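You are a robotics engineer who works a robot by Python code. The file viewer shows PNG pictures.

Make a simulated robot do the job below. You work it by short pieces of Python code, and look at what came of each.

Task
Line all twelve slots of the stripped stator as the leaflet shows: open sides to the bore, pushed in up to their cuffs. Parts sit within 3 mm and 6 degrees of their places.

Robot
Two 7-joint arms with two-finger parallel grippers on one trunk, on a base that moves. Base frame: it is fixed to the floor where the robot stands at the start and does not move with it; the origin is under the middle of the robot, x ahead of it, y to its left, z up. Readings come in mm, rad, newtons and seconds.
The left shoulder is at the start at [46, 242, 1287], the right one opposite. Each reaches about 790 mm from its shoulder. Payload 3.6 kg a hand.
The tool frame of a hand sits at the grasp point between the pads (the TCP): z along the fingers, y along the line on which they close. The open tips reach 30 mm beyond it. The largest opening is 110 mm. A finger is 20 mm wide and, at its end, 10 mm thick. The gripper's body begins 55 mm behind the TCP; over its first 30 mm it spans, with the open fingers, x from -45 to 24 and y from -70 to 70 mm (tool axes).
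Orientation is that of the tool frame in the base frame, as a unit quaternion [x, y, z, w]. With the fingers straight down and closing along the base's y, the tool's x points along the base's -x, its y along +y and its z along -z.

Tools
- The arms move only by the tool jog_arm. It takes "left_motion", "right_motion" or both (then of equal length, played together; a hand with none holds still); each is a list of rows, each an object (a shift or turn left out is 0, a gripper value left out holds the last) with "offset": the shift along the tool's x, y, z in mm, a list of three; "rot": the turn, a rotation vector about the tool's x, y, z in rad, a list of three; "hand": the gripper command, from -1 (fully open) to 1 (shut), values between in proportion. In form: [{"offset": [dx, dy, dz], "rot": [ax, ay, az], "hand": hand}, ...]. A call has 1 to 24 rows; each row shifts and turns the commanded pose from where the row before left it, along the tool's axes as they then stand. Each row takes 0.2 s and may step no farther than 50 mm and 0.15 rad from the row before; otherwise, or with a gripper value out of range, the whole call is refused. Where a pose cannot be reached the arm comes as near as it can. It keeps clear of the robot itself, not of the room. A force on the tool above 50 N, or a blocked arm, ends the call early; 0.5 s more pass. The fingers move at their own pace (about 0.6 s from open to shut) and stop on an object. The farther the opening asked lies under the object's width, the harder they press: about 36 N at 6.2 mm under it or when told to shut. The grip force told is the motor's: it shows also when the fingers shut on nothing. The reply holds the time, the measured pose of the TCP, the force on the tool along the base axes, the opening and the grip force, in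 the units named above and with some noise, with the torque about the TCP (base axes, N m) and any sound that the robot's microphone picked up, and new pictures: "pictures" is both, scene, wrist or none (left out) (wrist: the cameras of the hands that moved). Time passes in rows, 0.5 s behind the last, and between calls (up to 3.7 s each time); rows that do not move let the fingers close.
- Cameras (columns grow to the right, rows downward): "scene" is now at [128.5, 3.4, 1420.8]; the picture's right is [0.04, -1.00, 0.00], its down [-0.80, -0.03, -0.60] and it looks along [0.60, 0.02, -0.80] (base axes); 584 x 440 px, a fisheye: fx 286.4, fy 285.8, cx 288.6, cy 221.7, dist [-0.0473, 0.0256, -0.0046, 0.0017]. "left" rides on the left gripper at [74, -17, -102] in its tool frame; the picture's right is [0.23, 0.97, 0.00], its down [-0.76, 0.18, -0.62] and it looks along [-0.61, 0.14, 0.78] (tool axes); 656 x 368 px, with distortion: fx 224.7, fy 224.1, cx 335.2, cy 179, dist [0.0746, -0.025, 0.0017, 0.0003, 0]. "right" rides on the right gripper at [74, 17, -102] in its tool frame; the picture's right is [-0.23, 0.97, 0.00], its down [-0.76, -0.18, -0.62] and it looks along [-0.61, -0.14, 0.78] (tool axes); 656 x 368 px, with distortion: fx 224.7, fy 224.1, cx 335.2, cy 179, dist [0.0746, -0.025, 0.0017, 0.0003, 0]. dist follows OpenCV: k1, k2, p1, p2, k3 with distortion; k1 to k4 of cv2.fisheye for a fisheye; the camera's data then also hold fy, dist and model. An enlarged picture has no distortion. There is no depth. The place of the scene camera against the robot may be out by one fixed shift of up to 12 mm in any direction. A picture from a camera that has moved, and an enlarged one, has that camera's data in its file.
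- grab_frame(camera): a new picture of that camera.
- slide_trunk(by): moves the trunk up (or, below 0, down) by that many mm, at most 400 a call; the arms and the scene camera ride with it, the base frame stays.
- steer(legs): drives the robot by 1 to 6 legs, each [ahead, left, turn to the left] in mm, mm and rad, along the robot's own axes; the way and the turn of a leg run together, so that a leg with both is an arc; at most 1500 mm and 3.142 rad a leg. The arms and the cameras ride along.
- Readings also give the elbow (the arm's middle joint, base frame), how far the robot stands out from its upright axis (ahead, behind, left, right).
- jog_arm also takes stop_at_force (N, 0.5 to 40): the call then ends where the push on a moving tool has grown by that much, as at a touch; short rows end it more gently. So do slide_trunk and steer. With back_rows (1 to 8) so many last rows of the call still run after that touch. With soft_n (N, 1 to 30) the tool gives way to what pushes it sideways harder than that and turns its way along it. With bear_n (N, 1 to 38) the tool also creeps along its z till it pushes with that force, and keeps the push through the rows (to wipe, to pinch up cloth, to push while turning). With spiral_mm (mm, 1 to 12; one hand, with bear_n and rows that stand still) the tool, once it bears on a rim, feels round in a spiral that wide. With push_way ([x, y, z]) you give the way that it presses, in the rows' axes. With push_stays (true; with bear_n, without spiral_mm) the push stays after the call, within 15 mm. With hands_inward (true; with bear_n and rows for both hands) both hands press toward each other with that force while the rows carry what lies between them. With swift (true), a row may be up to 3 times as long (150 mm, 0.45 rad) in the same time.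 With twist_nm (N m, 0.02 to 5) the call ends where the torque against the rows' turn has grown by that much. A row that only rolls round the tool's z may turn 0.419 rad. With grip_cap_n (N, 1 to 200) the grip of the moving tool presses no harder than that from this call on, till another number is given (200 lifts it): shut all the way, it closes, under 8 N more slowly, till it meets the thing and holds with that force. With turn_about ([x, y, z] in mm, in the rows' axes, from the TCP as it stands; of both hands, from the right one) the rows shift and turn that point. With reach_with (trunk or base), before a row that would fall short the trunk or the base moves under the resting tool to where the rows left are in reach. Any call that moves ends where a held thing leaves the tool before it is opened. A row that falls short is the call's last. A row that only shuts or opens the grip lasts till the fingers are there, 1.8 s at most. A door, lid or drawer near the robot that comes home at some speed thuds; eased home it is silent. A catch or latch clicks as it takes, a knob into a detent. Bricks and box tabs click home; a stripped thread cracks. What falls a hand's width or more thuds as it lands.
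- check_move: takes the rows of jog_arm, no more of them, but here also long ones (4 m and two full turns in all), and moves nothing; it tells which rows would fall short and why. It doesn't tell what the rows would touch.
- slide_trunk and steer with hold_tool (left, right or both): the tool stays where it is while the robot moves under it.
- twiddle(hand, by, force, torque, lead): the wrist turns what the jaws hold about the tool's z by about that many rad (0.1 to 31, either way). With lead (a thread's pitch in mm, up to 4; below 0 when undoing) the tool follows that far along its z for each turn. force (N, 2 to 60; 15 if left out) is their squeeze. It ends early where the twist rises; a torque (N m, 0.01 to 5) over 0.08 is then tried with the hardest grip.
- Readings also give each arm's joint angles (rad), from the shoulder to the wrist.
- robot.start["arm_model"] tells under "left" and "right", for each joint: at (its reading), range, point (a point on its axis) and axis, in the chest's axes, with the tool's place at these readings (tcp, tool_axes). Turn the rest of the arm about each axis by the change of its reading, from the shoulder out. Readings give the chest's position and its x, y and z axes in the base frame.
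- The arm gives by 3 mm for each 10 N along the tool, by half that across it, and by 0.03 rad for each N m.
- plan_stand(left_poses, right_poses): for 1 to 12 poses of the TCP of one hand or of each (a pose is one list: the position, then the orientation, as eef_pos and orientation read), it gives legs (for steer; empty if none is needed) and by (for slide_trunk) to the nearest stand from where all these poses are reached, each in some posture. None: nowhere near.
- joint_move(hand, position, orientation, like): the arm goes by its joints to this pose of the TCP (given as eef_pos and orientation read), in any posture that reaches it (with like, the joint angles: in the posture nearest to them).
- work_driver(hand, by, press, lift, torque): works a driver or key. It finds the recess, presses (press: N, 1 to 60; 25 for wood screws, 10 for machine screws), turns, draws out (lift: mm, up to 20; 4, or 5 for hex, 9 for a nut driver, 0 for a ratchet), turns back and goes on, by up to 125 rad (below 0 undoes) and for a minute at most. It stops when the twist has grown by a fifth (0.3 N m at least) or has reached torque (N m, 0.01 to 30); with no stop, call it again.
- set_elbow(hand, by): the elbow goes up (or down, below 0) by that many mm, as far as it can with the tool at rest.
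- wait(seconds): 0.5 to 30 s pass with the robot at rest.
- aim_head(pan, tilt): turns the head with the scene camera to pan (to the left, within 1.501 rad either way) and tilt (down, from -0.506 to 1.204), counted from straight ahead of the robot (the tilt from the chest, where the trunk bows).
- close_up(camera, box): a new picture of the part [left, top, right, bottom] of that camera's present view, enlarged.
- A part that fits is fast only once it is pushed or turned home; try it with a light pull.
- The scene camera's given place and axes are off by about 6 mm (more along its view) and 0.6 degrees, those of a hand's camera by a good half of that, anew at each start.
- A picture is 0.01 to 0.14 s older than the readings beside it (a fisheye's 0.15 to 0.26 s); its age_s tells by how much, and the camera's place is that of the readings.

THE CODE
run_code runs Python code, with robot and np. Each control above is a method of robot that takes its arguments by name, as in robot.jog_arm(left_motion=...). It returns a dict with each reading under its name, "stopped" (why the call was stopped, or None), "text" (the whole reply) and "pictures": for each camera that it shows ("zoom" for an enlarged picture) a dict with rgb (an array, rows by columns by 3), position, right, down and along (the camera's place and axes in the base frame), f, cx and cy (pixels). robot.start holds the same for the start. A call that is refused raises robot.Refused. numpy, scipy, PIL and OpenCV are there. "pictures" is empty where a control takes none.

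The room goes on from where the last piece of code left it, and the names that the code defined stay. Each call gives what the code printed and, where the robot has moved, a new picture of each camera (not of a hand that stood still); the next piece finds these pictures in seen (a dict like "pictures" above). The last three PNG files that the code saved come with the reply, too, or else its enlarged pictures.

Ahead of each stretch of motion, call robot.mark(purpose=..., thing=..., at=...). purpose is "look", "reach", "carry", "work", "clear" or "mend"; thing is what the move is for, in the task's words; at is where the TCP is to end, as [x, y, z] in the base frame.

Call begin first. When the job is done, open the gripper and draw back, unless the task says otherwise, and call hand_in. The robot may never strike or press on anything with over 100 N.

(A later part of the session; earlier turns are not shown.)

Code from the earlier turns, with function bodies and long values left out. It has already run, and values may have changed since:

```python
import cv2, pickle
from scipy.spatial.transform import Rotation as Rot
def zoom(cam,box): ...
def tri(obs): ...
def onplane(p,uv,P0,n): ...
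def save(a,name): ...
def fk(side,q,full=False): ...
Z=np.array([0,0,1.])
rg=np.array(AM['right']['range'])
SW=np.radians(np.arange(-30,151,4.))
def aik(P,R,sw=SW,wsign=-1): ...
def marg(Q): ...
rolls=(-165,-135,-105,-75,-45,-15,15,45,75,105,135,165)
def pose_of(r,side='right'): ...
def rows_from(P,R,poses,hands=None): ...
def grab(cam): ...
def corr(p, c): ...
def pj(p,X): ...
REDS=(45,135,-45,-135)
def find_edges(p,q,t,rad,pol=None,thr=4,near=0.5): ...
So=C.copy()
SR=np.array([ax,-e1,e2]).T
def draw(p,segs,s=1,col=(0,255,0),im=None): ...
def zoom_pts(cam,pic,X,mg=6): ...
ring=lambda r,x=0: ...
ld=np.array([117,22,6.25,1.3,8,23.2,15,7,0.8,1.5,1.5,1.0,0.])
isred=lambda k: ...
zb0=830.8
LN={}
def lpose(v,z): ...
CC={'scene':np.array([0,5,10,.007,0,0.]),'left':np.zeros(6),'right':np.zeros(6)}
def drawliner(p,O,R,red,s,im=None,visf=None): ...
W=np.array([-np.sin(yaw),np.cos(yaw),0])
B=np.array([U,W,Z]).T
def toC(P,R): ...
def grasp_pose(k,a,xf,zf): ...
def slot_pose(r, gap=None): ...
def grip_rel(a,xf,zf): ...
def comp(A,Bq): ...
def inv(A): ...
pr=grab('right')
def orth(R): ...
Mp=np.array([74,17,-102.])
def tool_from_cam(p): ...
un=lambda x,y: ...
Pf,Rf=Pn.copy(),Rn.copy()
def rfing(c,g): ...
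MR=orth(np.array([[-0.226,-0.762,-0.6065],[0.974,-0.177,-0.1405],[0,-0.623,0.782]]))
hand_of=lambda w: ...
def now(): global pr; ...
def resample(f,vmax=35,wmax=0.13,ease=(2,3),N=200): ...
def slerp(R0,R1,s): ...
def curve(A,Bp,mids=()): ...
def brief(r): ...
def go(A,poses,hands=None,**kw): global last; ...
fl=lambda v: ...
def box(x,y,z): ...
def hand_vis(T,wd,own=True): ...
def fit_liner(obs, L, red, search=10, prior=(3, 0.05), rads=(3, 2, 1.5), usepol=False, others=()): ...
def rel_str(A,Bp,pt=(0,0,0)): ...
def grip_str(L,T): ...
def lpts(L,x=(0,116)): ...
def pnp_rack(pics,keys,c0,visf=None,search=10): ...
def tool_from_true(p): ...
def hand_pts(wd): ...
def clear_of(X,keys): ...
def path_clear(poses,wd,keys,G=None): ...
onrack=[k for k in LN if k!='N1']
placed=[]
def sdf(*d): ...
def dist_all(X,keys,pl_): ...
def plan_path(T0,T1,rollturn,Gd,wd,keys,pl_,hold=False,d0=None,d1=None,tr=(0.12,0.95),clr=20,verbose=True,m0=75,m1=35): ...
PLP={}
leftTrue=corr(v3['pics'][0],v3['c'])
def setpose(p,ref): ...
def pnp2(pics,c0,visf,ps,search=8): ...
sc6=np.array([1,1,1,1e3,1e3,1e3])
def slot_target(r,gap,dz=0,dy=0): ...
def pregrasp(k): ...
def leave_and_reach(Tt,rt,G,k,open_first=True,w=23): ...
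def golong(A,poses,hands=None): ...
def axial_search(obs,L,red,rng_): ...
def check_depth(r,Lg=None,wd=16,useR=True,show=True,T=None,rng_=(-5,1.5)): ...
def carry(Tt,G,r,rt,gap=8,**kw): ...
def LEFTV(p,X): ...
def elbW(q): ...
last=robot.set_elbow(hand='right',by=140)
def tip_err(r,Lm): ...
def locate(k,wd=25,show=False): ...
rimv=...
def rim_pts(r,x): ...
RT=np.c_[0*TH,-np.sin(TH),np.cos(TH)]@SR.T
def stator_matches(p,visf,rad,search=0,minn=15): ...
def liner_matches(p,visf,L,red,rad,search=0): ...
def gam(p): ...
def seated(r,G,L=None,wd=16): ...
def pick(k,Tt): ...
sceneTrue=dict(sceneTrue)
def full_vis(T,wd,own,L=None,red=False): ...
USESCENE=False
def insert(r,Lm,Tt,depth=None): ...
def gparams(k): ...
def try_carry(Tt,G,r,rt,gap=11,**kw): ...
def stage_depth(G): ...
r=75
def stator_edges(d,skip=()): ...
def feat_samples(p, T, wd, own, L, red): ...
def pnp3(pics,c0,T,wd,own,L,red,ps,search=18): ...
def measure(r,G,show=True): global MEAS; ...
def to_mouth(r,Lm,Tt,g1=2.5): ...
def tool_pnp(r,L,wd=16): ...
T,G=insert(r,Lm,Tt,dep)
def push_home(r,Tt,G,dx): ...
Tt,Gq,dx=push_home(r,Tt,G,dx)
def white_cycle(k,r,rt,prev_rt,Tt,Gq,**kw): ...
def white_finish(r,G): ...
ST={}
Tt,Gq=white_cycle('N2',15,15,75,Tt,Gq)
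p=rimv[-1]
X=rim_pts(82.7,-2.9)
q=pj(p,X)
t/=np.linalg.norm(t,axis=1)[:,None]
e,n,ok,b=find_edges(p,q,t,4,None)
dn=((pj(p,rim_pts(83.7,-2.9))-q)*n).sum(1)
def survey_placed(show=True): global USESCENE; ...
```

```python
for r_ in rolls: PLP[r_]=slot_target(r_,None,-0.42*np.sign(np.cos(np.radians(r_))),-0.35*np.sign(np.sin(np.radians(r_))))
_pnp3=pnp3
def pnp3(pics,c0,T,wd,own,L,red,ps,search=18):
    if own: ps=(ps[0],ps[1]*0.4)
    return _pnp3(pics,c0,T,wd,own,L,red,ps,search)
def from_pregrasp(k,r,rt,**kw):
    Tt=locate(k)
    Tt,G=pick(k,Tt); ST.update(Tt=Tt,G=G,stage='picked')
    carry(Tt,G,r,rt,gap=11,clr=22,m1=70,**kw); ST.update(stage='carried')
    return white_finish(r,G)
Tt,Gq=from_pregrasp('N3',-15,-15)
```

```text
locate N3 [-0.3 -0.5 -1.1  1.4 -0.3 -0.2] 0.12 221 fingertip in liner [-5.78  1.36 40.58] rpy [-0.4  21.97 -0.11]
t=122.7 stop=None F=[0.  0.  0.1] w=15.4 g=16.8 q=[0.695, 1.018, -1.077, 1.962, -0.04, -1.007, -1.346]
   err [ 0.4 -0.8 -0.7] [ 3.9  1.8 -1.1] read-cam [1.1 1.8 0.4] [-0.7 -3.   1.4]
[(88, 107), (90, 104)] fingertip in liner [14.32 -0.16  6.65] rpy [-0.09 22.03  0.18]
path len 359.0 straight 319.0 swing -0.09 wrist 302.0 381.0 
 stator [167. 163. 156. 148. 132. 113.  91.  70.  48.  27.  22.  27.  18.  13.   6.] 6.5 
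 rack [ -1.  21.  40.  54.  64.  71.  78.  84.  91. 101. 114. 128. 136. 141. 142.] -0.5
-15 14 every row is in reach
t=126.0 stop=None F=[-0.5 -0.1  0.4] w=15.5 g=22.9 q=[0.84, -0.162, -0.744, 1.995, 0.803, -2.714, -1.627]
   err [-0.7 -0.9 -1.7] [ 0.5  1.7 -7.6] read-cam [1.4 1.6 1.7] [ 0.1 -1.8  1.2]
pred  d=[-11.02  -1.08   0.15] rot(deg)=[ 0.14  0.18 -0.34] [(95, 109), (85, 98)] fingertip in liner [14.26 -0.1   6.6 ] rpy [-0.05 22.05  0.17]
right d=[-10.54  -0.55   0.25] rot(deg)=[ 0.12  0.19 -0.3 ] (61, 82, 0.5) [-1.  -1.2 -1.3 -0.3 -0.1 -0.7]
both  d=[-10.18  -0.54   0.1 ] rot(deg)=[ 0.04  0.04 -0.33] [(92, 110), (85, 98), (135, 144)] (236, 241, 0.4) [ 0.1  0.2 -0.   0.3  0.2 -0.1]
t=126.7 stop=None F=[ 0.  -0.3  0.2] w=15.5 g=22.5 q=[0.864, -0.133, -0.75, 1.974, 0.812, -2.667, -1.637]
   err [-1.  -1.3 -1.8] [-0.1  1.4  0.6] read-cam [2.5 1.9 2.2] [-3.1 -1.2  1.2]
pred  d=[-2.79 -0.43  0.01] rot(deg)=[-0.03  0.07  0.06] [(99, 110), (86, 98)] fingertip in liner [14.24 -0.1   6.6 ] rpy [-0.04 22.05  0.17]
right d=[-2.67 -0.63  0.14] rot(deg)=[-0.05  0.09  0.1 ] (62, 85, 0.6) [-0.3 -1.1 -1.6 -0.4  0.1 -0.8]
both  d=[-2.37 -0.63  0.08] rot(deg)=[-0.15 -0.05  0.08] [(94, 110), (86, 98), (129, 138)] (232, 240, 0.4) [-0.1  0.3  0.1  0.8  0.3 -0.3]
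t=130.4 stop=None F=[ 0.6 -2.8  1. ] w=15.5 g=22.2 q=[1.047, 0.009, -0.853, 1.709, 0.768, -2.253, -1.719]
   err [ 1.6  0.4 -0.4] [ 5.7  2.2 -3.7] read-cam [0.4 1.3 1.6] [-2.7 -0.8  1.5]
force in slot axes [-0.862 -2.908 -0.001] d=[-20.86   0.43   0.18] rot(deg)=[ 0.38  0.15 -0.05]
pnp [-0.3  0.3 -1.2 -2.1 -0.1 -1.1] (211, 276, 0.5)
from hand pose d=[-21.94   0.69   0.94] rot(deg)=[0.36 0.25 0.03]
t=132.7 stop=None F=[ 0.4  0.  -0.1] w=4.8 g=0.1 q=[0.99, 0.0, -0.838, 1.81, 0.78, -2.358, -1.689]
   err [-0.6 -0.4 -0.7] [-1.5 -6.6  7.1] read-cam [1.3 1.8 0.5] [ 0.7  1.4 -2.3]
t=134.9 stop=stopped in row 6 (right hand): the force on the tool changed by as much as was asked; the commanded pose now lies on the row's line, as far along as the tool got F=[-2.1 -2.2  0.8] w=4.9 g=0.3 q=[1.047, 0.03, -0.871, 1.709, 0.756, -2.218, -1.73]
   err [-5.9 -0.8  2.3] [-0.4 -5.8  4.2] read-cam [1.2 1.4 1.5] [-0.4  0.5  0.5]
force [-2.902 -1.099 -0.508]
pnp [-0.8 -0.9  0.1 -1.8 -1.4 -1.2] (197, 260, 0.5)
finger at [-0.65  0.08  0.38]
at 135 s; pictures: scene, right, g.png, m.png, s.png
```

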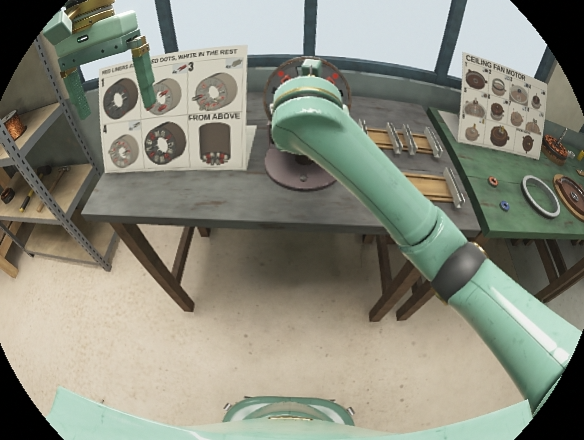

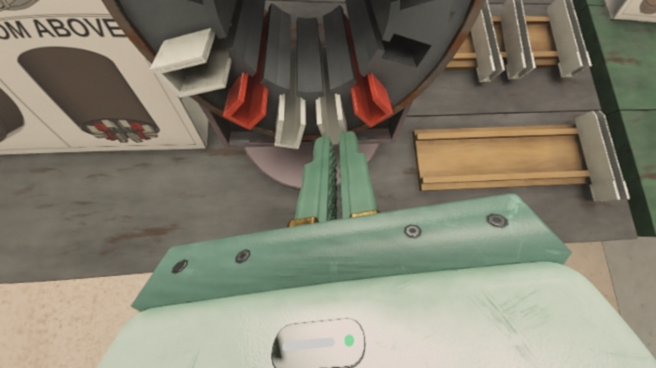

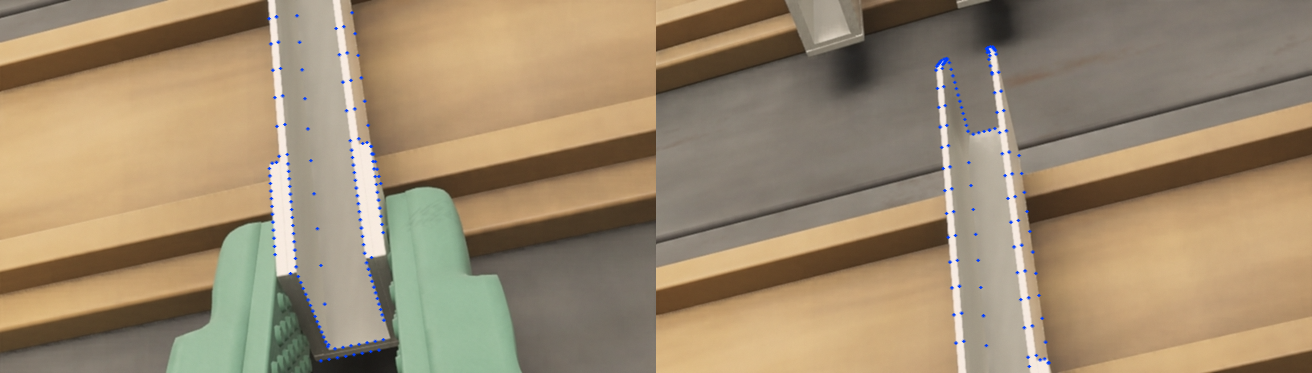

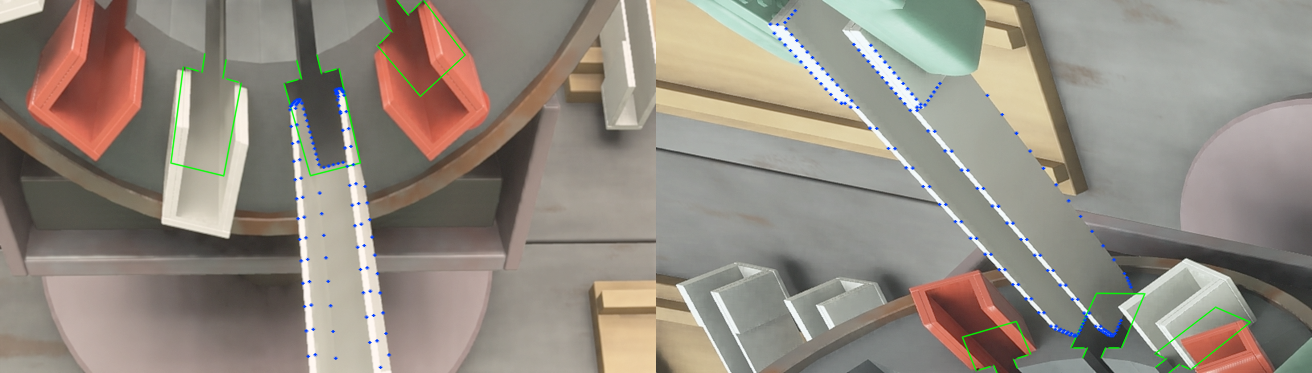

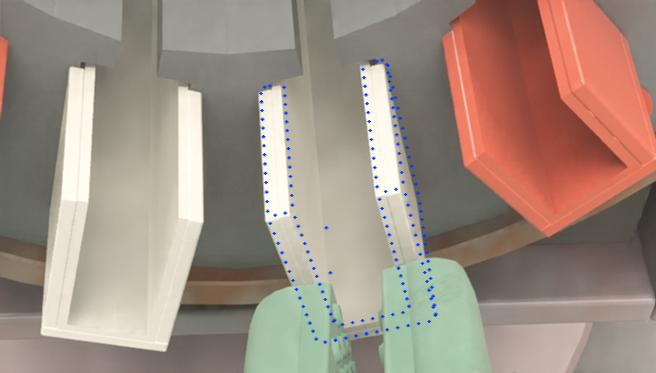

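```python
np.set_printoptions(precision=2)
for r_,a_ in ((-75,22),(-105,28),(-165,28),(165,28),(105,28)):
    Gx=grip_rel(a_,14,8); Qs=[aik(*toC(*comp(slot_pose(r_,g),Gx))) for g in (45,11,-74)]
    print(r_)
    for i in range(12,46,4): print('  ',np.degrees(SW[i]).round(),*[Q_[i,4:] for Q_ in Qs],min(marg(Q_)[i] for Q_ in Qs).round(2),elbW(Qs[1][i])[2].round())
for k in ('N5','F0','F5'):
    Q=aik(*toC(*pregrasp(k)[0])); print(k)
    for i in range(20,46,4): print('  ',np.degrees(SW[i]).round(),Q[i],marg(Q)[i].round(2),elbW(Q[i])[2].round())
print(last['right_elbow'])
```

```text
-75
   18.0 [ 0.01 -2.47 -3.06] [-0.02 -2.33 -3.1 ] [-0.1  -2.    3.12] -0.12 914.0
   34.0 [nan nan 2.7] [ 0.46 -2.68 -2.64] [ 0.22 -2.2  -2.87] -1.0 936.0
   50.0 [ nan  nan 2.36] [nan nan 2.4] [ 0.55 -2.36 -2.57] -1.0 973.0
   66.0 [ nan  nan 2.04] [ nan  nan -0.8] [ 0.86 -2.45 -2.29] -1.0 1024.0
   82.0 [ nan  nan 1.74] [  nan   nan -0.57] [ 1.1  -2.43 -2.07] -1.0 1083.0
   98.0 [  nan   nan -0.25] [  nan   nan -0.39] [ 1.26 -2.32 -1.93] -1.0 1148.0
   114.0 [ 2.09 -2.86 -1.12] [ 1.78 -2.58 -1.42] [ 1.37 -2.15 -1.85] 0.0 1212.0
   130.0 [ 1.88 -2.38 -1.35] [ 1.73 -2.24 -1.5 ] [ 1.44 -1.93 -1.81] 0.44 1270.0
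   146.0 [ 1.81 -2.03 -1.45] [ 1.71 -1.93 -1.55] [ 1.51 -1.7  -1.78] 0.25 1319.0
-105
   18.0 [-0.41 -2.16  2.57] [-0.41 -2.06  2.59] [-0.44 -1.81  2.63] 0.12 912.0
   34.0 [ 0.03 -2.54  2.96] [-0.02 -2.39  2.92] [-0.14 -2.04  2.87] 0.04 932.0
   50.0 [nan nan 2.6] [ 0.53 -2.79 -2.86] [ 0.2  -2.26 -3.13] -1.0 968.0
   66.0 [  nan   nan -0.96] [  nan   nan -1.09] [ 0.56 -2.43 -2.82] -1.0 1017.0
   82.0 [  nan   nan -0.74] [  nan   nan -0.87] [ 0.9  -2.53 -2.53] -1.0 1074.0
   98.0 [  nan   nan -0.56] [  nan   nan -0.68] [ 1.16 -2.52 -2.32] -1.0 1136.0
   114.0 [  nan   nan -0.42] [  nan   nan -0.54] [ 1.33 -2.4  -2.2 ] -1.0 1198.0
   130.0 [ 2.23 -2.95 -1.38] [ 1.88 -2.65 -1.7 ] [ 1.44 -2.21 -2.14] -0.09 1254.0
   146.0 [ 1.96 -2.41 -1.69] [ 1.81 -2.28 -1.82] [ 1.52 -1.99 -2.11] 0.25 1302.0
-165
   18.0 [-0.62 -1.48  1.33] [-0.62 -1.39  1.36] [-0.69 -1.17  1.46] 0.23 889.0
   34.0 [-0.41 -1.75  1.58] [-0.43 -1.65  1.6 ] [-0.51 -1.39  1.67] 0.38 910.0
   50.0 [-0.15 -2.03  1.87] [-0.19 -1.9   1.87] [-0.3  -1.59  1.9 ] 0.41 948.0
   66.0 [ 0.17 -2.3   2.22] [ 0.09 -2.13  2.18] [-0.07 -1.78  2.15] 0.41 998.0
   82.0 [ 0.56 -2.56  2.64] [ 0.41 -2.35  2.53] [ 0.17 -1.93  2.41] 0.3 1057.0
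   98.0 [ 1.   -2.81  3.11] [ 0.74 -2.51  2.89] [ 0.42 -2.04  2.67] -0.1 1121.0
   114.0 [ 1.38 -2.94 -2.77] [ 1.04 -2.58 -3.08] [ 0.65 -2.1   2.92] -0.08 1185.0
   130.0 [ 1.5  -2.78 -2.64] [ 1.23 -2.52 -2.86] [ 0.84 -2.08  3.13] -0.13 1243.0
   146.0 [ 1.51 -2.54 -2.6 ] [ 1.33 -2.37 -2.74] [ 1.   -2.01 -2.99] 0.02 1291.0
165
   18.0 [-0.41 -1.3   0.68] [-0.42 -1.19  0.7 ] [-0.5  -0.94  0.75] 0.28 884.0
   34.0 [-0.29 -1.52  0.96] [-0.32 -1.4   0.97] [-0.41 -1.12  1.02] 0.35 906.0
   50.0 [-0.13 -1.73  1.25] [-0.17 -1.6   1.25] [-0.29 -1.29  1.28] 0.35 945.0
   66.0 [ 0.07 -1.93  1.55] [ 0.01 -1.78  1.54] [-0.15 -1.45  1.53] 0.35 996.0
   82.0 [ 0.3  -2.11  1.87] [ 0.21 -1.94  1.83] [ 0.02 -1.58  1.79] 0.35 1057.0
   98.0 [ 0.54 -2.25  2.2 ] [ 0.42 -2.07  2.13] [ 0.19 -1.69  2.04] 0.35 1122.0
   114.0 [ 0.77 -2.33  2.51] [ 0.63 -2.15  2.42] [ 0.37 -1.77  2.29] 0.35 1187.0
   130.0 [ 0.96 -2.32  2.77] [ 0.81 -2.16  2.68] [ 0.53 -1.8   2.53] 0.23 1247.0
   146.0 [ 1.08 -2.24  2.98] [ 0.94 -2.1   2.89] [ 0.68 -1.79  2.75] 0.03 1296.0
105
   18.0 [ 0.3  -1.56 -0.43] [ 0.3  -1.43 -0.49] [ 0.3  -1.13 -0.63] 0.29 893.0
   34.0 [ 0.36 -1.6  -0.15] [ 0.34 -1.46 -0.21] [ 0.31 -1.13 -0.35] 0.29 916.0
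   50.0 [ 0.43 -1.63  0.12] [ 0.39 -1.48  0.06] [ 0.31 -1.13 -0.08] 0.29 957.0
   66.0 [ 0.49 -1.65  0.39] [ 0.43 -1.49  0.33] [ 0.32 -1.13  0.2 ] 0.29 1011.0
   82.0 [ 0.54 -1.64  0.65] [ 0.46 -1.48  0.59] [ 0.32 -1.13  0.47] 0.29 1074.0
   98.0 [ 0.58 -1.62  0.91] [ 0.49 -1.47  0.85] [ 0.32 -1.12  0.75] 0.29 1142.0
   114.0 [ 0.61 -1.58  1.15] [ 0.52 -1.44  1.11] [ 0.32 -1.12  1.03] 0.29 1209.0
   130.0 [ 0.62 -1.52  1.4 ] [ 0.53 -1.4   1.36] [ 0.32 -1.11  1.3 ] 0.29 1270.0
   146.0 [ 0.62 -1.46  1.64] [ 0.53 -1.36  1.62] [ 0.32 -1.11  1.58] 0.15 1320.0
N5
   50.0 [ 0.05  0.77 -0.06  2.02  0.38 -0.75 -2.33] 0.5 930.0
   66.0 [ 0.1   1.   -0.26  2.02  0.18 -0.72 -1.92] 0.5 979.0
   82.0 [ 0.32  1.21 -0.62  2.02 -0.01 -0.75 -1.51] 0.5 1033.0
   98.0 [ 0.98  1.33 -1.41  2.02 -0.14 -0.83 -1.11] 0.5 1088.0
   114.0 [ 1.79  1.26 -2.36  2.02 -0.2  -0.95 -0.75] 0.21 1140.0
   130.0 [ 2.09  1.06 -2.8   2.02 -0.21 -1.09 -0.43] -0.23 1184.0
   146.0 [ 2.18  0.84 -3.03  2.02 -0.17 -1.23 -0.13] -0.47 1218.0
F0
   50.0 [ 0.97  0.36 -0.85  1.33  0.28 -1.04 -1.95] 0.76 960.0
   66.0 [ 1.12  0.45 -1.14  1.33  0.35 -1.03 -1.72] 0.85 995.0
   82.0 [ 1.3   0.49 -1.44  1.33  0.41 -1.01 -1.5 ] 0.9 1036.0
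   98.0 [ 1.49  0.49 -1.76  1.33  0.45 -0.97 -1.27] 0.81 1078.0
   114.0 [ 1.67  0.43 -2.06  1.33  0.49 -0.93 -1.05] 0.5 1119.0
   130.0 [ 1.81  0.34 -2.34  1.33  0.51 -0.87 -0.82] 0.23 1155.0
   146.0 [ 1.92  0.21 -2.59  1.33  0.51 -0.81 -0.57] -0.03 1184.0
F5
   50.0 [ 0.86  0.67 -0.58  1.26  0.66 -0.7  -2.54] 0.46 975.0
   66.0 [ 1.    0.79 -0.9   1.26  0.62 -0.61 -2.28] 0.72 1009.0
   82.0 [ 1.21  0.86 -1.29  1.26  0.52 -0.52 -1.97] 1.03 1048.0
   98.0 [ 1.45  0.87 -1.7   1.26  0.37 -0.46 -1.6 ] 0.86 1088.0
   114.0 [ 1.68  0.82 -2.1   1.26  0.16 -0.43 -1.15] 0.46 1126.0
   130.0 [ 1.85  0.72 -2.45  1.26 -0.05 -0.44 -0.69] 0.12 1158.0
   146.0 [ 1.95  0.58 -2.74  1.26 -0.21 -0.49 -0.25] -0.18 1184.0
[252.4, -138.1, 965.4]
at 135 s; pictures: none, as the robot has not moved
```

```python
np.set_printoptions(precision=3)
GP={}
def gparams(k): return GP.get(k,(22,14,8) if k[0]=='N' else (28,14,9))
def dry(k,r,rt,a,prev_rt,Tt,Gq,**kw):
    old=GP.get(k); GP[k]=(a,14,8 if k[0]=='N' else 9)
    Tp,d,Gp=pregrasp(k); G4=grip_rel(*gparams(k))
    f=plan_path(Tt,Tp,-prev_rt,Gq,25,onrack,placed,d0=-SR[:,0],d1=d,m0=50,m1=35,tr=(0.1,0.95),verbose=False)
    f2=plan_path(Gp,comp(slot_pose(r,11),G4),rt,G4,16,[j for j in onrack if j!=k],placed,hold=True,d0=Z,d1=-SR[:,0],clr=22,m1=70,verbose=False,**kw)
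    print(k,r,rt,a,robot.check_move(right_motion=rows_from(*Tt,[f(s) for s in (0.25,0.5,0.75,1)]+[Gp]+[f2(s) for s in np.linspace(0,1,19)[1:]]+[comp(slot_pose(r,-77),G4)]))['text'])
    GP.pop(k)
    if old: GP[k]=old
for k,r_,rt,a_ in (('N5',-75,-75,22),('N5',-75,-75,15),('F0',-75,-75,28),('N5',-105,-105,15),('F0',-105,-105,28),('F0',-105,255,28),('F2',-165,195,28),('F3',165,165,28),('F5',105,105,28)):
    dry(k,r_,rt,a_,-15,Tt,Gq)
for r_,a_ in ((-75,15),(-105,15),(-75,28)):
    Gx=grip_rel(a_,14,8); Qs=[aik(*toC(*comp(slot_pose(r_,g),Gx))) for g in (30,11,-74)]
    print(r_,a_)
    for i in range(12,42,4): print('  ',np.degrees(SW[i]).round(),*[Q_[i,4:].round(2) for Q_ in Qs],min(marg(Q_)[i] for Q_ in Qs).round(2),elbW(Qs[1][i])[2].round())
```

```text
N5 -75 -75 22 every row is in reach
N5 -75 -75 15 every row is in reach
F0 -75 -75 28 every row is in reach
N5 -105 -105 15 every row is in reach
F0 -105 -105 28 every row is in reach
F0 -105 255 28 right hand would fall short: row 20 (row 20: the arm would meet the robot's body; short by 4.0 mm and 0.052 rad; another posture of the arm reaches the last pose; with reach_with the robot looks for a place from which the rows are in reach)
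F2 -165 195 28 every row is in reach
F3 165 165 28 every row is in reach
F5 105 105 28 every row is in reach
-75 15
   18.0 [ 0.03 -2.29  3.11] [ 0.02 -2.21  3.09] [-0.06 -1.89  3.03] -0.11 904.0
   34.0 [ 0.46 -2.62 -2.72] [ 0.4  -2.5  -2.79] [ 0.21 -2.06 -2.97] 0.03 926.0
   50.0 [ nan  nan -1.1] [ 0.86 -2.78 -2.31] [ 0.49 -2.2  -2.68] -1.0 965.0
   66.0 [  nan   nan -0.83] [  nan   nan -0.91] [ 0.74 -2.26 -2.41] -1.0 1018.0
   82.0 [  nan   nan -0.61] [ 1.62 -3.01 -1.53] [ 0.95 -2.25 -2.19] -1.0 1080.0
   98.0 [ 1.82 -2.94 -1.32] [ 1.58 -2.7  -1.55] [ 1.11 -2.16 -2.03] -0.07 1147.0
   114.0 [ 1.68 -2.53 -1.44] [ 1.56 -2.41 -1.55] [ 1.21 -2.01 -1.91] 0.34 1213.0
   130.0 [ 1.63 -2.21 -1.48] [ 1.55 -2.13 -1.55] [ 1.29 -1.83 -1.82] 0.39 1274.0
-105 15
   18.0 [-0.15 -2.1   2.47] [-0.15 -2.03  2.47] [-0.2  -1.74  2.46] 0.19 905.0
   34.0 [ 0.2  -2.39  2.85] [ 0.17 -2.3   2.82] [ 0.04 -1.93  2.73] 0.15 927.0
   50.0 [ 0.66 -2.71 -2.96] [ 0.56 -2.56 -3.05] [ 0.31 -2.08  3.01] -0.05 966.0
   66.0 [  nan   nan -1.14] [ 1.  -2.8 -2.6] [ 0.57 -2.19 -3.  ] -1.0 1019.0
   82.0 [  nan   nan -0.94] [ 1.36 -2.91 -2.21] [ 0.8  -2.22 -2.75] -1.0 1081.0
   98.0 [  nan   nan -0.77] [ 1.48 -2.76 -2.08] [ 0.98 -2.18 -2.55] -1.0 1148.0
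   114.0 [ 1.65 -2.65 -1.9 ] [ 1.51 -2.52 -2.03] [ 1.12 -2.07 -2.4 ] 0.21 1214.0
   130.0 [ 1.6  -2.34 -1.93] [ 1.51 -2.25 -2.01] [ 1.21 -1.91 -2.28] 0.39 1275.0
-75 28
   18.0 [-0.01 -2.51 -2.99] [-0.03 -2.43 -3.02] [-0.13 -2.09 -3.08] -0.07 924.0
   34.0 [ nan  nan 2.72] [ 0.58 -2.89 -2.45] [ 0.23 -2.31 -2.78] -1.0 945.0
   50.0 [ nan  nan 2.37] [nan nan 2.4] [ 0.61 -2.5  -2.46] -1.0 980.0
   66.0 [ nan  nan 2.04] [ nan  nan 2.06] [ 0.97 -2.6  -2.16] -1.0 1029.0
   82.0 [ nan  nan 1.72] [  nan   nan -0.49] [ 1.23 -2.59 -1.96] -1.0 1086.0
   98.0 [  nan   nan -0.24] [  nan   nan -0.31] [ 1.39 -2.45 -1.85] -1.0 1148.0
   114.0 [ 2.22 -2.96 -1.06] [ 1.99 -2.75 -1.29] [ 1.49 -2.25 -1.81] -0.09 1210.0
   130.0 [ 1.96 -2.42 -1.37] [ 1.88 -2.34 -1.46] [ 1.57 -2.03 -1.8 ] 0.4 1266.0
at 135 s; pictures: scene
```

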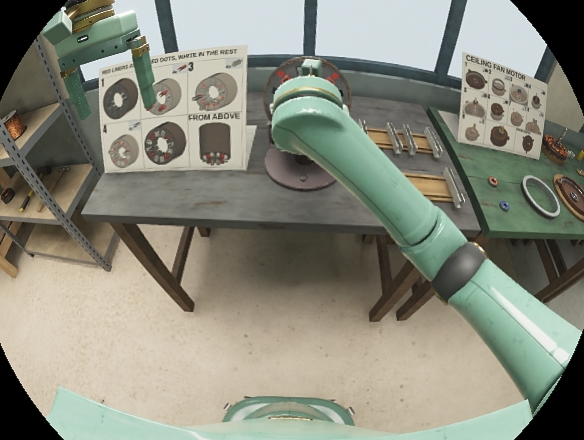

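```python
def sim(q,poses):
    q=np.array(q,float); out=[]; worst=0
    for P,R in poses:
        P,R=toC(P,R)
        for k_ in range(12):
            p,r_,pts,axs=fk('right',q,True); e=np.r_[(P-p)/300,Rot.from_matrix(R@r_.T).as_rotvec()]
            if np.linalg.norm(e)<1e-4: break
            J=np.r_[np.cross(axs,p-pts).T/300,axs.T]; dq=J.T@np.linalg.solve(J@J.T+1e-4*np.eye(6),e)
            hit=(q+dq<rg[:,0]+0.02)|(q+dq>rg[:,1]-0.02)
            if hit.any(): J[:,hit]=0; dq=J.T@np.linalg.solve(J@J.T+1e-4*np.eye(6),e)
            q=np.clip(q+dq*min(1,0.15/np.abs(dq).max()),rg[:,0]+0.02,rg[:,1]-0.02)
        worst=max(worst,np.linalg.norm(e)); out.append(q.copy())
    return np.array(out),worst
def simcarry(k,r,rt,a,starts,**kw):
    G4=grip_rel(a,14,8); Gp=grasp_pose(k,a,14,8)
    f2=plan_path(Gp,comp(slot_pose(r,11),G4),rt,G4,16,[j for j in onrack if j!=k],[p_ for p_ in placed if p_!=r],hold=True,d0=Z,d1=-SR[:,0],clr=22,m1=70,verbose=False,**kw)
    poses=[f2(s) for s in np.linspace(0,1,50)]+[comp(slot_pose(r,g),G4) for g in np.linspace(5,-77,10)]; Q=aik(*toC(*Gp))
    for s_ in starts:
        q0=Q[np.argmin(np.abs(np.degrees(SW)-s_))] if np.isscalar(s_) else s_
        o,w=sim(q0,poses); print(k,rt,a,s_ if np.isscalar(s_) else '',elbW(q0)[2].round(),'err',round(w,3),'marg',marg(o).min().round(2),'maxstep',np.abs(np.diff(o,axis=0)).max().round(2),o[49].round(2),o[-1].round(2))
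simcarry('N3',-15,-15,22,[[0.695,1.018,-1.077,1.962,-0.04,-1.007,-1.346]]); print('   real [0.84,-0.162,-0.744,1.995,0.803,-2.714,-1.627] [1.047,0.009,-0.853,1.709,0.768,-2.253,-1.719]')
simcarry('N4',-135,-135,22,[[0.243,0.82,-0.4,1.913,0.089,-0.766,-1.965]]); print('   real [1.456,0.236,-1.461,2.026,0.901,-2.695,-2.981]')
for args in (('N5',-75,-75,15),('N5',-75,-75,22),('F0',-75,-75,28),('N5',-105,-105,15),('F0',-105,-105,28)): simcarry(*args,[62,78,94,110,122])
```

```text
N3 -15 22  1002.0 err 0.0 marg 0.02 maxstep 0.07 [ 0.85 -0.14 -0.76  2.    0.84 -2.73 -1.59] [ 1.07  0.04 -0.89  1.69  0.79 -2.23 -1.69]
   real [0.84,-0.162,-0.744,1.995,0.803,-2.714,-1.627] [1.047,0.009,-0.853,1.709,0.768,-2.253,-1.719]
N4 -135 22  937.0 err 0.014 marg 0.02 maxstep 0.08 [ 1.4   0.19 -1.42  1.99  0.89 -2.76 -2.98] [ 1.69  0.18 -1.76  1.68  0.82 -2.23 -2.98]
   real [1.456,0.236,-1.461,2.026,0.901,-2.695,-2.981]
N5 -75 15 62 949.0 err 0.0 marg 0.22 maxstep 0.07 [ 0.91  0.01 -0.9   2.07  0.53 -2.58 -2.66] [ 1.1   0.13 -1.01  1.77  0.51 -2.19 -2.66]
N5 -75 15 78 995.0 err 0.0 marg 0.08 maxstep 0.07 [ 0.99  0.07 -0.98  2.07  0.74 -2.71 -2.44] [ 1.22  0.2  -1.16  1.77  0.68 -2.24 -2.48]
N5 -75 15 94 1042.0 err 0.0 marg 0.02 maxstep 0.15 [ 1.03  0.1  -1.01  2.07  0.82 -2.76 -2.35] [ 1.27  0.22 -1.22  1.77  0.74 -2.25 -2.41]
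N5 -75 15 110 1088.0 err 0.0 marg 0.13 maxstep 0.08 [ 1.73  0.27 -1.65  2.07  1.58 -2.69 -1.55] [ 1.66  0.27 -1.66  1.77  1.08 -2.16 -2.05]
N5 -75 15 122 1119.0 err 0.0 marg 0.18 maxstep 0.07 [ 2.09  0.19 -1.98  2.07  1.56 -2.25 -1.55] [ 1.94  0.2  -1.97  1.77  1.22 -1.96 -1.9 ]
N5 -75 22 62 957.0 err 0.0 marg 0.04 maxstep 0.08 [ 0.92 -0.07 -0.9   1.97  0.57 -2.76 -2.54] [ 1.14  0.06 -1.04  1.66  0.59 -2.37 -2.53]
N5 -75 22 78 1006.0 err 0.0 marg 0.02 maxstep 0.08 [ 0.93 -0.06 -0.9   1.97  0.6  -2.78 -2.51] [ 1.16  0.07 -1.05  1.66  0.62 -2.37 -2.5 ]
N5 -75 22 94 1057.0 err 0.0 marg 0.02 maxstep 0.18 [ 0.93 -0.06 -0.9   1.97  0.6  -2.78 -2.51] [ 1.15  0.07 -1.05  1.66  0.62 -2.37 -2.51]
N5 -75 22 110 1105.0 err 0.0 marg 0.23 maxstep 0.07 [ 1.96  0.16 -1.85  1.97  1.78 -2.57 -1.43] [ 1.75  0.18 -1.75  1.66  1.29 -2.25 -1.92]
N5 -75 22 122 1138.0 err 0.0 marg 0.09 maxstep 0.07 [ 2.25  0.04 -2.11  1.97  1.72 -2.11 -1.52] [ 2.05  0.07 -2.1   1.66  1.43 -1.94 -1.82]
F0 -75 28 62 983.0 err 0.0 marg 0.02 maxstep 0.16 [ 0.89 -0.17 -0.85  1.88  0.43 -2.77 -2.6 ] [ 1.1  -0.05 -0.95  1.56  0.49 -2.43 -2.57]
F0 -75 28 78 1015.0 err 0.0 marg 0.02 maxstep 0.17 [ 1.91  0.11 -1.79  1.88  2.03 -2.84 -1.23] [ 1.57  0.12 -1.53  1.56  1.29 -2.52 -1.92]
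F0 -75 28 94 1050.0 err 0.0 marg 0.07 maxstep 0.1 [ 1.94  0.11 -1.82  1.88  1.99 -2.75 -1.29] [ 1.61  0.12 -1.57  1.56  1.31 -2.5  -1.91]
F0 -75 28 110 1085.0 err 0.0 marg 0.42 maxstep 0.06 [ 2.15  0.03 -2.02  1.88  1.87 -2.33 -1.46] [ 1.93  0.06 -1.96  1.56  1.51 -2.17 -1.82]
F0 -75 28 122 1109.0 err 0.0 marg 0.27 maxstep 0.06 [ 2.33 -0.08 -2.18  1.88  1.85 -2.02 -1.55] [ 2.12 -0.05 -2.2   1.56  1.6  -1.91 -1.81]
N5 -105 15 62 949.0 err 0.0 marg 0.02 maxstep 0.08 [ 1.08  0.13 -1.05  2.07  0.64 -2.61 -2.97] [ 1.28  0.22 -1.23  1.77  0.58 -2.18 -2.98]
N5 -105 15 78 995.0 err 0.0 marg 0.09 maxstep 0.08 [ 1.15  0.16 -1.11  2.07  0.78 -2.69 -2.82] [ 1.37  0.25 -1.33  1.77  0.68 -2.2  -2.87]
N5 -105 15 94 1042.0 err 0.0 marg 0.02 maxstep 0.13 [ 1.2   0.18 -1.16  2.07  0.89 -2.74 -2.71] [ 1.44  0.26 -1.4   1.77  0.75 -2.21 -2.8 ]
N5 -105 15 110 1088.0 err 0.0 marg 0.04 maxstep 0.08 [ 1.75  0.27 -1.66  2.07  1.49 -2.74 -2.07] [ 1.75  0.26 -1.75  1.77  1.02 -2.14 -2.51]
N5 -105 15 122 1119.0 err 0.0 marg 0.18 maxstep 0.07 [ 2.15  0.16 -2.03  2.07  1.51 -2.29 -2.01] [ 2.    0.17 -2.05  1.77  1.17 -1.98 -2.34]
F0 -105 28 62 983.0 err 0.0 marg 0.02 maxstep 0.16 [ 1.05 -0.01 -1.07  1.89  0.49 -2.77 -2.89] [ 1.25  0.07 -1.22  1.58  0.51 -2.4  -2.86]
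F0 -105 28 78 1015.0 err 0.0 marg 0.02 maxstep 0.21 [ 2.03  0.05 -1.98  1.89  1.96 -2.84 -1.61] [ 1.74  0.1  -1.8   1.58  1.23 -2.45 -2.27]
F0 -105 28 94 1050.0 err 0.0 marg 0.03 maxstep 0.11 [ 2.03  0.05 -1.98  1.89  1.96 -2.83 -1.61] [ 1.74  0.1  -1.8   1.58  1.23 -2.45 -2.27]
F0 -105 28 110 1085.0 err 0.0 marg 0.35 maxstep 0.07 [ 2.19 -0.03 -2.11  1.89  1.84 -2.49 -1.76] [ 1.95  0.02 -2.05  1.58  1.39 -2.27 -2.17]
F0 -105 28 122 1109.0 err 0.0 marg 0.2 maxstep 0.06 [ 2.37 -0.16 -2.28  1.89  1.8  -2.15 -1.86] [ 2.15 -0.11 -2.3   1.58  1.51 -2.01 -2.13]
at 135 s; pictures: none, as the robot has not moved
```

```python
GP['N5']=(15,14.5,9)
print(path_clear([grasp_pose('N5',*gparams('N5'))],25,[k for k in onrack if k!='N5']))
Tt,Gq=white_cycle('N5',-75,-75,-15,Tt,Gq)
```

```text
{'stator': (275.4, 0), 'cradle': (237.7, 0), 'table': (13.0, 0), 'liners': (162.8, 0)}
path len 384.0 straight 368.0 swing 0.0 wrist 316.0 437.0 
 stator [  0.  14.  23.  33.  48.  52.  69.  92. 118. 146. 175. 198. 220. 238. 249.] 0.5 
 rack [137. 140. 139. 134. 125. 112. 101.  94.  87.  80.  74.  57.  37.  27.  17.] 10.9
13 every row is in reach
t=138.4 stop=None F=[ 1.   0.  -0.4] w=24.7 g=0.0 q=[0.271, 1.175, -0.618, 1.983, -0.321, -0.726, -1.292]
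   err [-0.2 -1.3 -1. ] [-2.4 -1.  -0.9] read-cam [1.4 1.3 1.8] [-3.3  1.  -0.1]
locate N5 [-0.6  0.6 -0.2  1.6  1.3 -3.2] 0.14 148 fingertip in liner [-5.05 -0.8  38.75] rpy [-0.33 14.84 -0.05]
t=140.5 stop=None F=[ 0.5 -0.3  0.7] w=15.5 g=22.7 q=[0.325, 1.063, -0.651, 1.84, -0.405, -0.642, -1.314]
   err [ 1.9 -0.3  1.3] [ 3.4 -2.2  2.6] read-cam [1.2 2.2 0.8] [ 1.1 -1.2  2.3]
[(86, 103), (91, 107)] fingertip in liner [15.99 -0.09 10.11] rpy [-0.02 15.    0.64]
path len 401.0 straight 374.0 swing -0.04 wrist 303.0 410.0 
 stator [242. 235. 222. 205. 186. 168. 153. 126.  99.  73.  46.  25.  23.  17.   8.] 7.4 
 rack [ -3.  21.  41.  57.  71.  82.  92. 103. 113. 125. 137. 149. 162. 175. 181.] -3.0
-75 17 every row is in reach
t=144.4 stop=None F=[-0.7 -0.4 -0.8] w=15.4 g=22.4 q=[1.002, 0.051, -0.946, 2.044, 0.726, -2.683, -2.487]
   err [3.6 2.1 2.9] [5.6 5.7 0.8] read-cam [-0.2  0.1  0.6] [-1.8 -2.4  0. ]
pred  d=[-8.35 -1.66  5.63] rot(deg)=[ 0.31 -0.18  0.71] [(90, 105), (94, 109)] fingertip in liner [15.53 -0.13 10.38] rpy [-0.04 15.12  0.27]
right d=[-8.26 -1.09  3.12] rot(deg)=[ 0.27 -0.19  0.77] (129, 137, 0.3) [-0.4  0.6  0.6 -0.1 -0.1 -1.2]
both  d=[-8.26 -1.09  3.14] rot(deg)=[ 0.23 -0.2   0.77] [(90, 105), (94, 109), (100, 104)] (208, 214, 0.3) [-0.   0.2  0.1  0.8  0.2 -0.4]
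t=145.9 stop=None F=[-0.3  0.4  0.6] w=15.4 g=22.5 q=[1.009, 0.072, -0.969, 2.033, 0.712, -2.658, -2.478]
   err [-0.8 -2.6  0.4] [-1.1  2.2 -3. ] read-cam [0.8 1.3 0.5] [-2.8 -0.4 -2.6]
pred  d=[-3.67 -0.42 -0.51] rot(deg)=[-0.    0.21  0.1 ] [(89, 105), (90, 109)] fingertip in liner [15.54 -0.12 10.36] rpy [-0.04 15.12  0.25]
right d=[-3.43  0.46 -1.65] rot(deg)=[-0.01  0.21  0.14] (142, 152, 0.3) [-1.  -0.2 -0.3 -0.2 -0.3 -0.6]
both  d=[-3.41  0.46 -1.64] rot(deg)=[-0.04  0.2   0.14] [(89, 104), (94, 109), (103, 111)] (211, 214, 0.3) [-0.1  0.2  0.1  0.7  0.1 -0.4]
t=146.4 stop=None F=[-0.2 -0.6 -0.1] w=15.4 g=22.2 q=[1.018, 0.077, -0.979, 2.025, 0.705, -2.644, -2.473]
   err [-1.1 -1.  -0.3] [-1.1 -4.7 -4.8] read-cam [1.7 1.6 1.6] [0.2 1.3 2. ]
pred  d=[-2.65 -0.25  0.89] rot(deg)=[ 0.02  0.19 -0.33] [(86, 104), (91, 109)] fingertip in liner [15.56 -0.13 10.34] rpy [-0.03 15.13  0.25]
right d=[-1.98 -0.22  0.16] rot(deg)=[ 0.    0.18 -0.28] (137, 149, 0.4) [-0.3 -0.9 -0.5 -0.1 -0.2 -0.9]
both  d=[-1.9  -0.21  0.19] rot(deg)=[-0.05  0.13 -0.29] [(87, 104), (90, 109), (107, 116)] (204, 206, 0.3) [-0.1  0.2  0.1  0.7  0.1 -0.4]
t=150.0 stop=None F=[-0.7 -1.2 -0.7] w=15.4 g=22.7 q=[1.201, 0.176, -1.115, 1.772, 0.661, -2.255, -2.513]
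   err [ 2.  -0.1  1.2] [ 3.4 -3.6 -1.4] read-cam [0.1 0.2 0.8] [0.2 0.4 0.2]
force in slot axes [-0.809  0.79  -1.068] d=[-21.1   -1.79   0.36] rot(deg)=[ 0.21 -0.05 -0.2 ]
pnp [-1.   0.6 -0.7 -0.3 -0.4 -1.5] (270, 299, 0.4)
from hand pose d=[-21.95  -0.82   0.78] rot(deg)=[ 0.18 -0.05 -0.11]
t=151.7 stop=None F=[ 0.7  0.3 -0.4] w=4.7 g=0.1 q=[1.147, 0.173, -1.072, 1.869, 0.688, -2.368, -2.494]
   err [-0.5  0.6  0.9] [ 4.9 -0.6  1.3] read-cam [1.5 0.2 0.9] [-1.2 -1.7  0.7]
t=154.0 stop=stopped in row 6 (right hand): the force on the tool changed by as much as was asked; the commanded pose now lies on the row's line, as far along as the tool got F=[-2.4 -1.3  1. ] w=4.7 g=0.0 q=[1.201, 0.194, -1.124, 1.773, 0.656, -2.231, -2.517]
   err [-6.5 -0.4  1.9] [ 5.1 -3.2  1.2] read-cam [1.8 0.2 1.9] [-1.4  0.9  0.9]
force [-2.896 -0.072 -0.237]
pnp [-0.4 -1.1  0.7 -1.8 -0.3 -2.6] (261, 283, 0.4)
finger at [-0.68  0.71 -0.42]
at 154 s; pictures: scene, right, g.png, m.png, s.png
```

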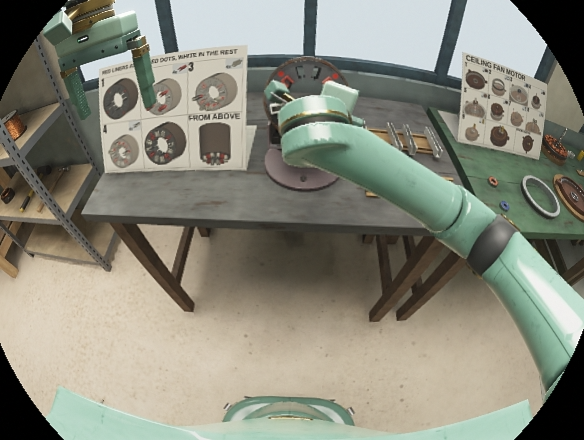

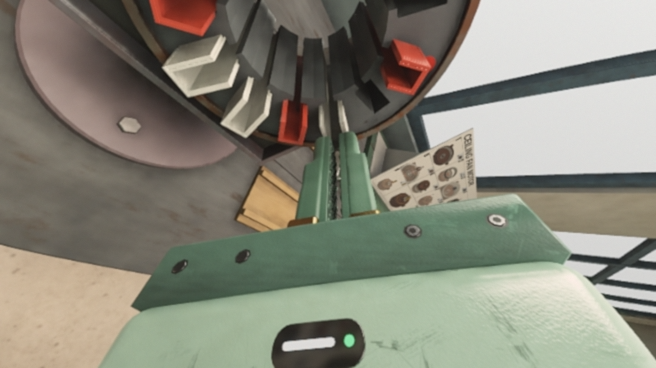

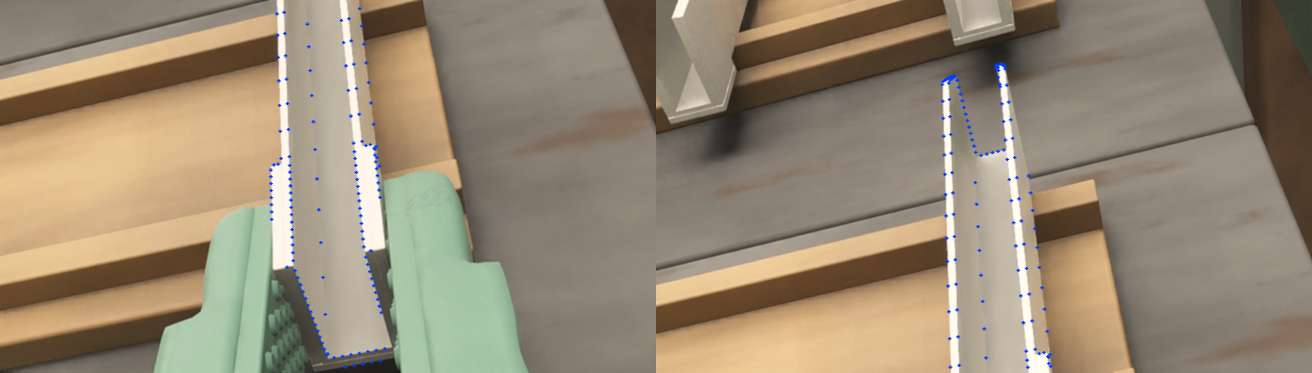

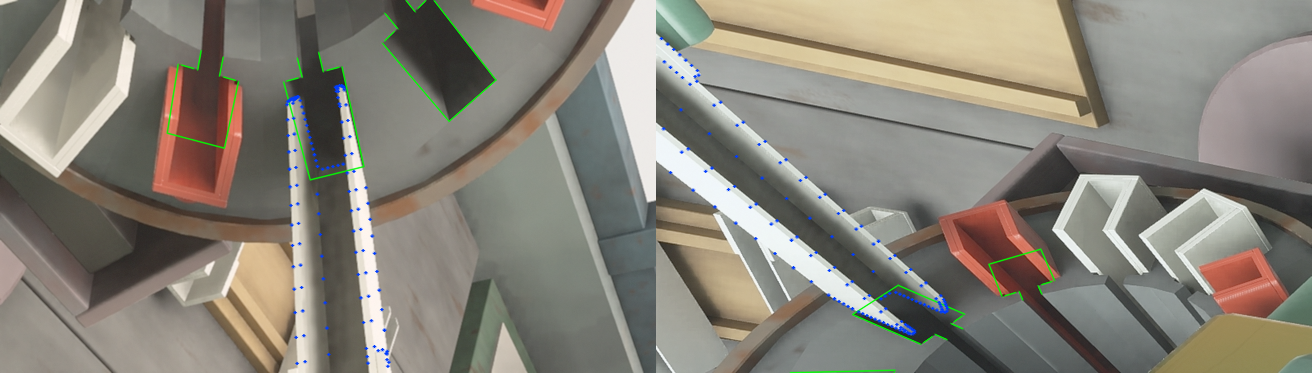

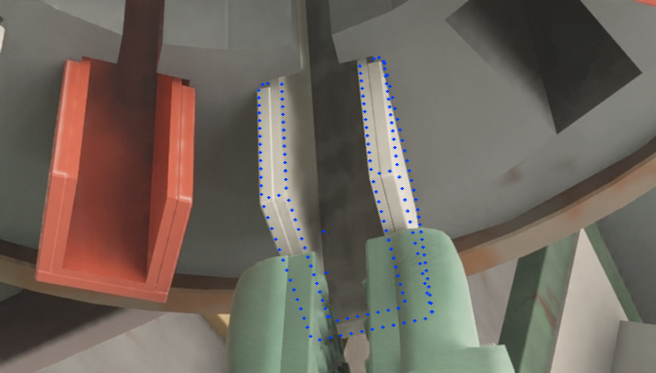

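```python
def cam_at(Tq):
    pq=dict(pr); pq['position']=Tq[0]+Tq[1]@Mp; pq['right'],pq['down'],pq['along']=(Tq[1]@MR).T; return corr(pq,CC['right'])
def at_liner(k,a,x,y,z):
    Tq=grasp_pose(k,a,x,z); return cam_at((Tq[0]+W*y,Tq[1]))
c1=at_liner('F1',44.74,-3.91,-1.19,39.48); c2=at_liner('F1',44.95,11.9,-0.3,5.2); c3=cam_at((Pf,Rf)); c4=at_liner('N4',21.96,-3.65,0.53,36.9); c5=at_liner('N3',21.97,-5.78,1.36,40.58)
for nm,obs in (('rear bottom',[(c1,(171,157)),(c2,(123,177)),(c3,(235,42)),(c4,(123,52)),(c5,(154,50))]),('rear top',[(c1,(94,117)),(c2,(3,123))])):
    X,res=tri(obs); print(nm,X@B,(X-So)@SR,res)
    if nm=='rear bottom': Xb=X
for nm,c_,uv in (('front bottom',c3,(165,78)),('rear top',c1,(94,117))):
    X=onplane(c_,[uv],Xb,W)[0]; print(nm,X@B,(X-So)@SR)
Gp=grasp_pose('F0',*gparams('F0')); Xh=hand_pts(25)@Gp[1].T+Gp[0]; print(((Xh-So)@SR)[Xh@W>-100].round())
print(dist_all(Xh,['F2'],placed)[0].min(),dist_all(Xh,['F2'],placed)[1].min())
# real half width of the gripper body, from the left hand seen by the head camera
Tl=pose_of(last,'left'); ps=setpose(grab('scene'),sceneTrue); Xl_=hand_pts(110)@Tl[1].T+Tl[0]
z=setpose(zoom('scene',[20,0,190,135]),sceneTrue)
E=np.array([[(x,y,-55),(x,y,-125)] for x in (-45,24) for y in (-70,70)]+[[(x,-70,zz),(x,70,zz)] for x in (-45,24) for zz in (-55,-85)],float)
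save(draw(z,E@Tl[1].T+Tl[0],1.5,(255,0,0)),'o1.png')
```

```text
rear bottom [609.122 -87.248 872.009] [ 148.126  -80.026 -100.857] [0.919 2.434 5.223 7.398 1.216]
rear top [626.93  -79.469 912.503] [150.97  -72.2   -56.721] [0.08 0.08]
front bottom [466.169 -87.248 921.601] [  -3.165  -80.171 -103.263]
rear top [622.851 -87.248 918.165] [145.205 -79.98  -52.791]
[[  70.  -88. -161.]
 [  40.  -88. -157.]
 [   1.  -88. -152.]
 [  80.  -88.  -93.]
 [  50.  -88.  -89.]
 [  10.  -88.  -83.]]
5.770689207905974 3.470971442965265
at 154 s; pictures: o1.png
```

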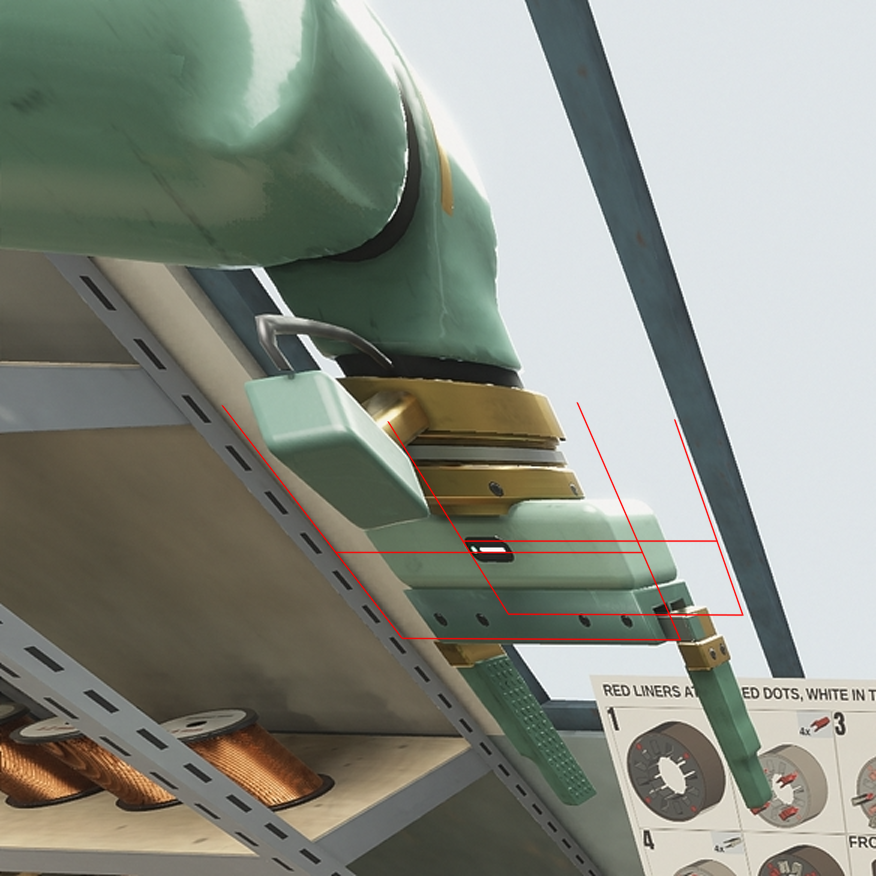

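```python
def dist_all(X,keys,pl_):
    s=(X-So)@SR; r=np.hypot(s[...,1],s[...,2])
    d=np.minimum(sdf(r-86,-3-s[...,0],s[...,0]-155),sdf(np.abs(s[...,1])-81,-4-s[...,0],s[...,0]-155,s[...,2]+40,-108-s[...,2]))
    for r_ in pl_:
        O,R=slot_pose(r_); l=(X-O)@R; d=np.minimum(d,sdf(-l[...,0],l[...,0]-116,np.abs(l[...,1])-8,l[...,2]-(15 if r_ in REDS else 23),-1.5-l[...,2]))
    t=X@B; d2=sdf(t[...,2]-819,365-t[...,0])
    for u0 in (430,610): d2=np.minimum(d2,sdf(t[...,2]-833,u0-t[...,0],t[...,0]-u0-95,t[...,1]+143))
    for k in keys:
        O,R=lpose(LN[k],zb0); l=(X-O)@R; d2=np.minimum(d2,sdf(-l[...,0],l[...,0]-116,np.abs(l[...,1])-8,l[...,2]-(15 if isred(k) else 23)))
    return d,d2
leave_and_reach(Tt,-75,Gq,'F2',open_first=False,w=25); print(last['right_elbow'])
qg=sim(last['right_joint angles'],[grasp_pose('F2',*gparams('F2'))])[0][-1]
simcarry('F2',-105,-105,28,[qg,94,102,110,118,126])
simcarry('F2',-165,195,28,[qg]); simcarry('F2',165,165,28,[qg]); simcarry('F2',105,105,28,[qg])
```

```text
path len 283.0 straight 259.0 swing 0.0 wrist 400.0 499.0 
 stator [ 1. 12. 13. 16. 17. 21. 30. 43. 43. 36. 41. 55. 72. 86. 95.] 0.8 
 rack [154. 157. 155. 148. 138. 129. 119. 106.  95.  86.  81.  75.  57.  40.  23.] 13.2
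14 every row is in reach
t=157.2 stop=None F=[-0.6 -0.5  0. ] w=24.6 g=0.0 q=[0.955, 0.579, -0.836, 1.384, 0.433, -0.86, -2.112]
   err [ 1.3 -1.3 -0.7] [-0.6 -4.4 -0.4] read-cam [0.  1.1 1.1] [-3.  -0.6  0.2]
[280.7, -305.6, 977.5]
F2 -105 28  971.0 err 0.0 marg 0.02 maxstep 0.1 [ 1.05 -0.   -1.07  1.89  0.5  -2.77 -2.89] [ 1.26  0.07 -1.23  1.58  0.52 -2.4  -2.85]
F2 -105 28 94 1055.0 err 0.0 marg 0.02 maxstep 0.11 [ 2.03  0.05 -1.98  1.89  1.96 -2.84 -1.61] [ 1.74  0.1  -1.8   1.58  1.23 -2.45 -2.27]
F2 -105 28 102 1073.0 err 0.0 marg 0.16 maxstep 0.08 [ 2.09  0.02 -2.03  1.89  1.9  -2.69 -1.69] [ 1.82  0.08 -1.89  1.58  1.3  -2.4  -2.22]
F2 -105 28 110 1091.0 err 0.0 marg 0.34 maxstep 0.07 [ 2.22 -0.05 -2.14  1.89  1.83 -2.43 -1.78] [ 1.99  0.   -2.1   1.58  1.42 -2.23 -2.16]
F2 -105 28 118 1108.0 err 0.0 marg 0.23 maxstep 0.06 [ 2.35 -0.15 -2.26  1.89  1.8  -2.17 -1.85] [ 2.13 -0.1  -2.29  1.58  1.5  -2.03 -2.13]
F2 -105 28 126 1124.0 err 0.0 marg 0.07 maxstep 0.06 [ 2.49 -0.27 -2.38  1.89  1.79 -1.92 -1.91] [ 2.26 -0.23 -2.45  1.58  1.57 -1.81 -2.12]
F2 195 28  971.0 err 0.0 marg 0.02 maxstep 0.18 [ 0.43 -0.38 -0.61  2.   -0.82 -1.06  1.08] [ 0.6  -0.34 -0.48  1.68 -0.87 -0.92  1.24]
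F2 165 28  971.0 err 0.0 marg 0.02 maxstep 0.11 [ 0.39 -0.38 -0.56  2.06 -0.49 -0.9   0.27] [ 0.57 -0.35 -0.42  1.74 -0.54 -0.7   0.36]
F2 105 28  971.0 err 0.0 marg 0.18 maxstep 0.08 [ 0.62 -0.13 -0.61  2.12  0.29 -1.42 -0.55] [ 0.76 -0.07 -0.57  1.8   0.3  -1.12 -0.62]
at 157 s; pictures: scene, right
```

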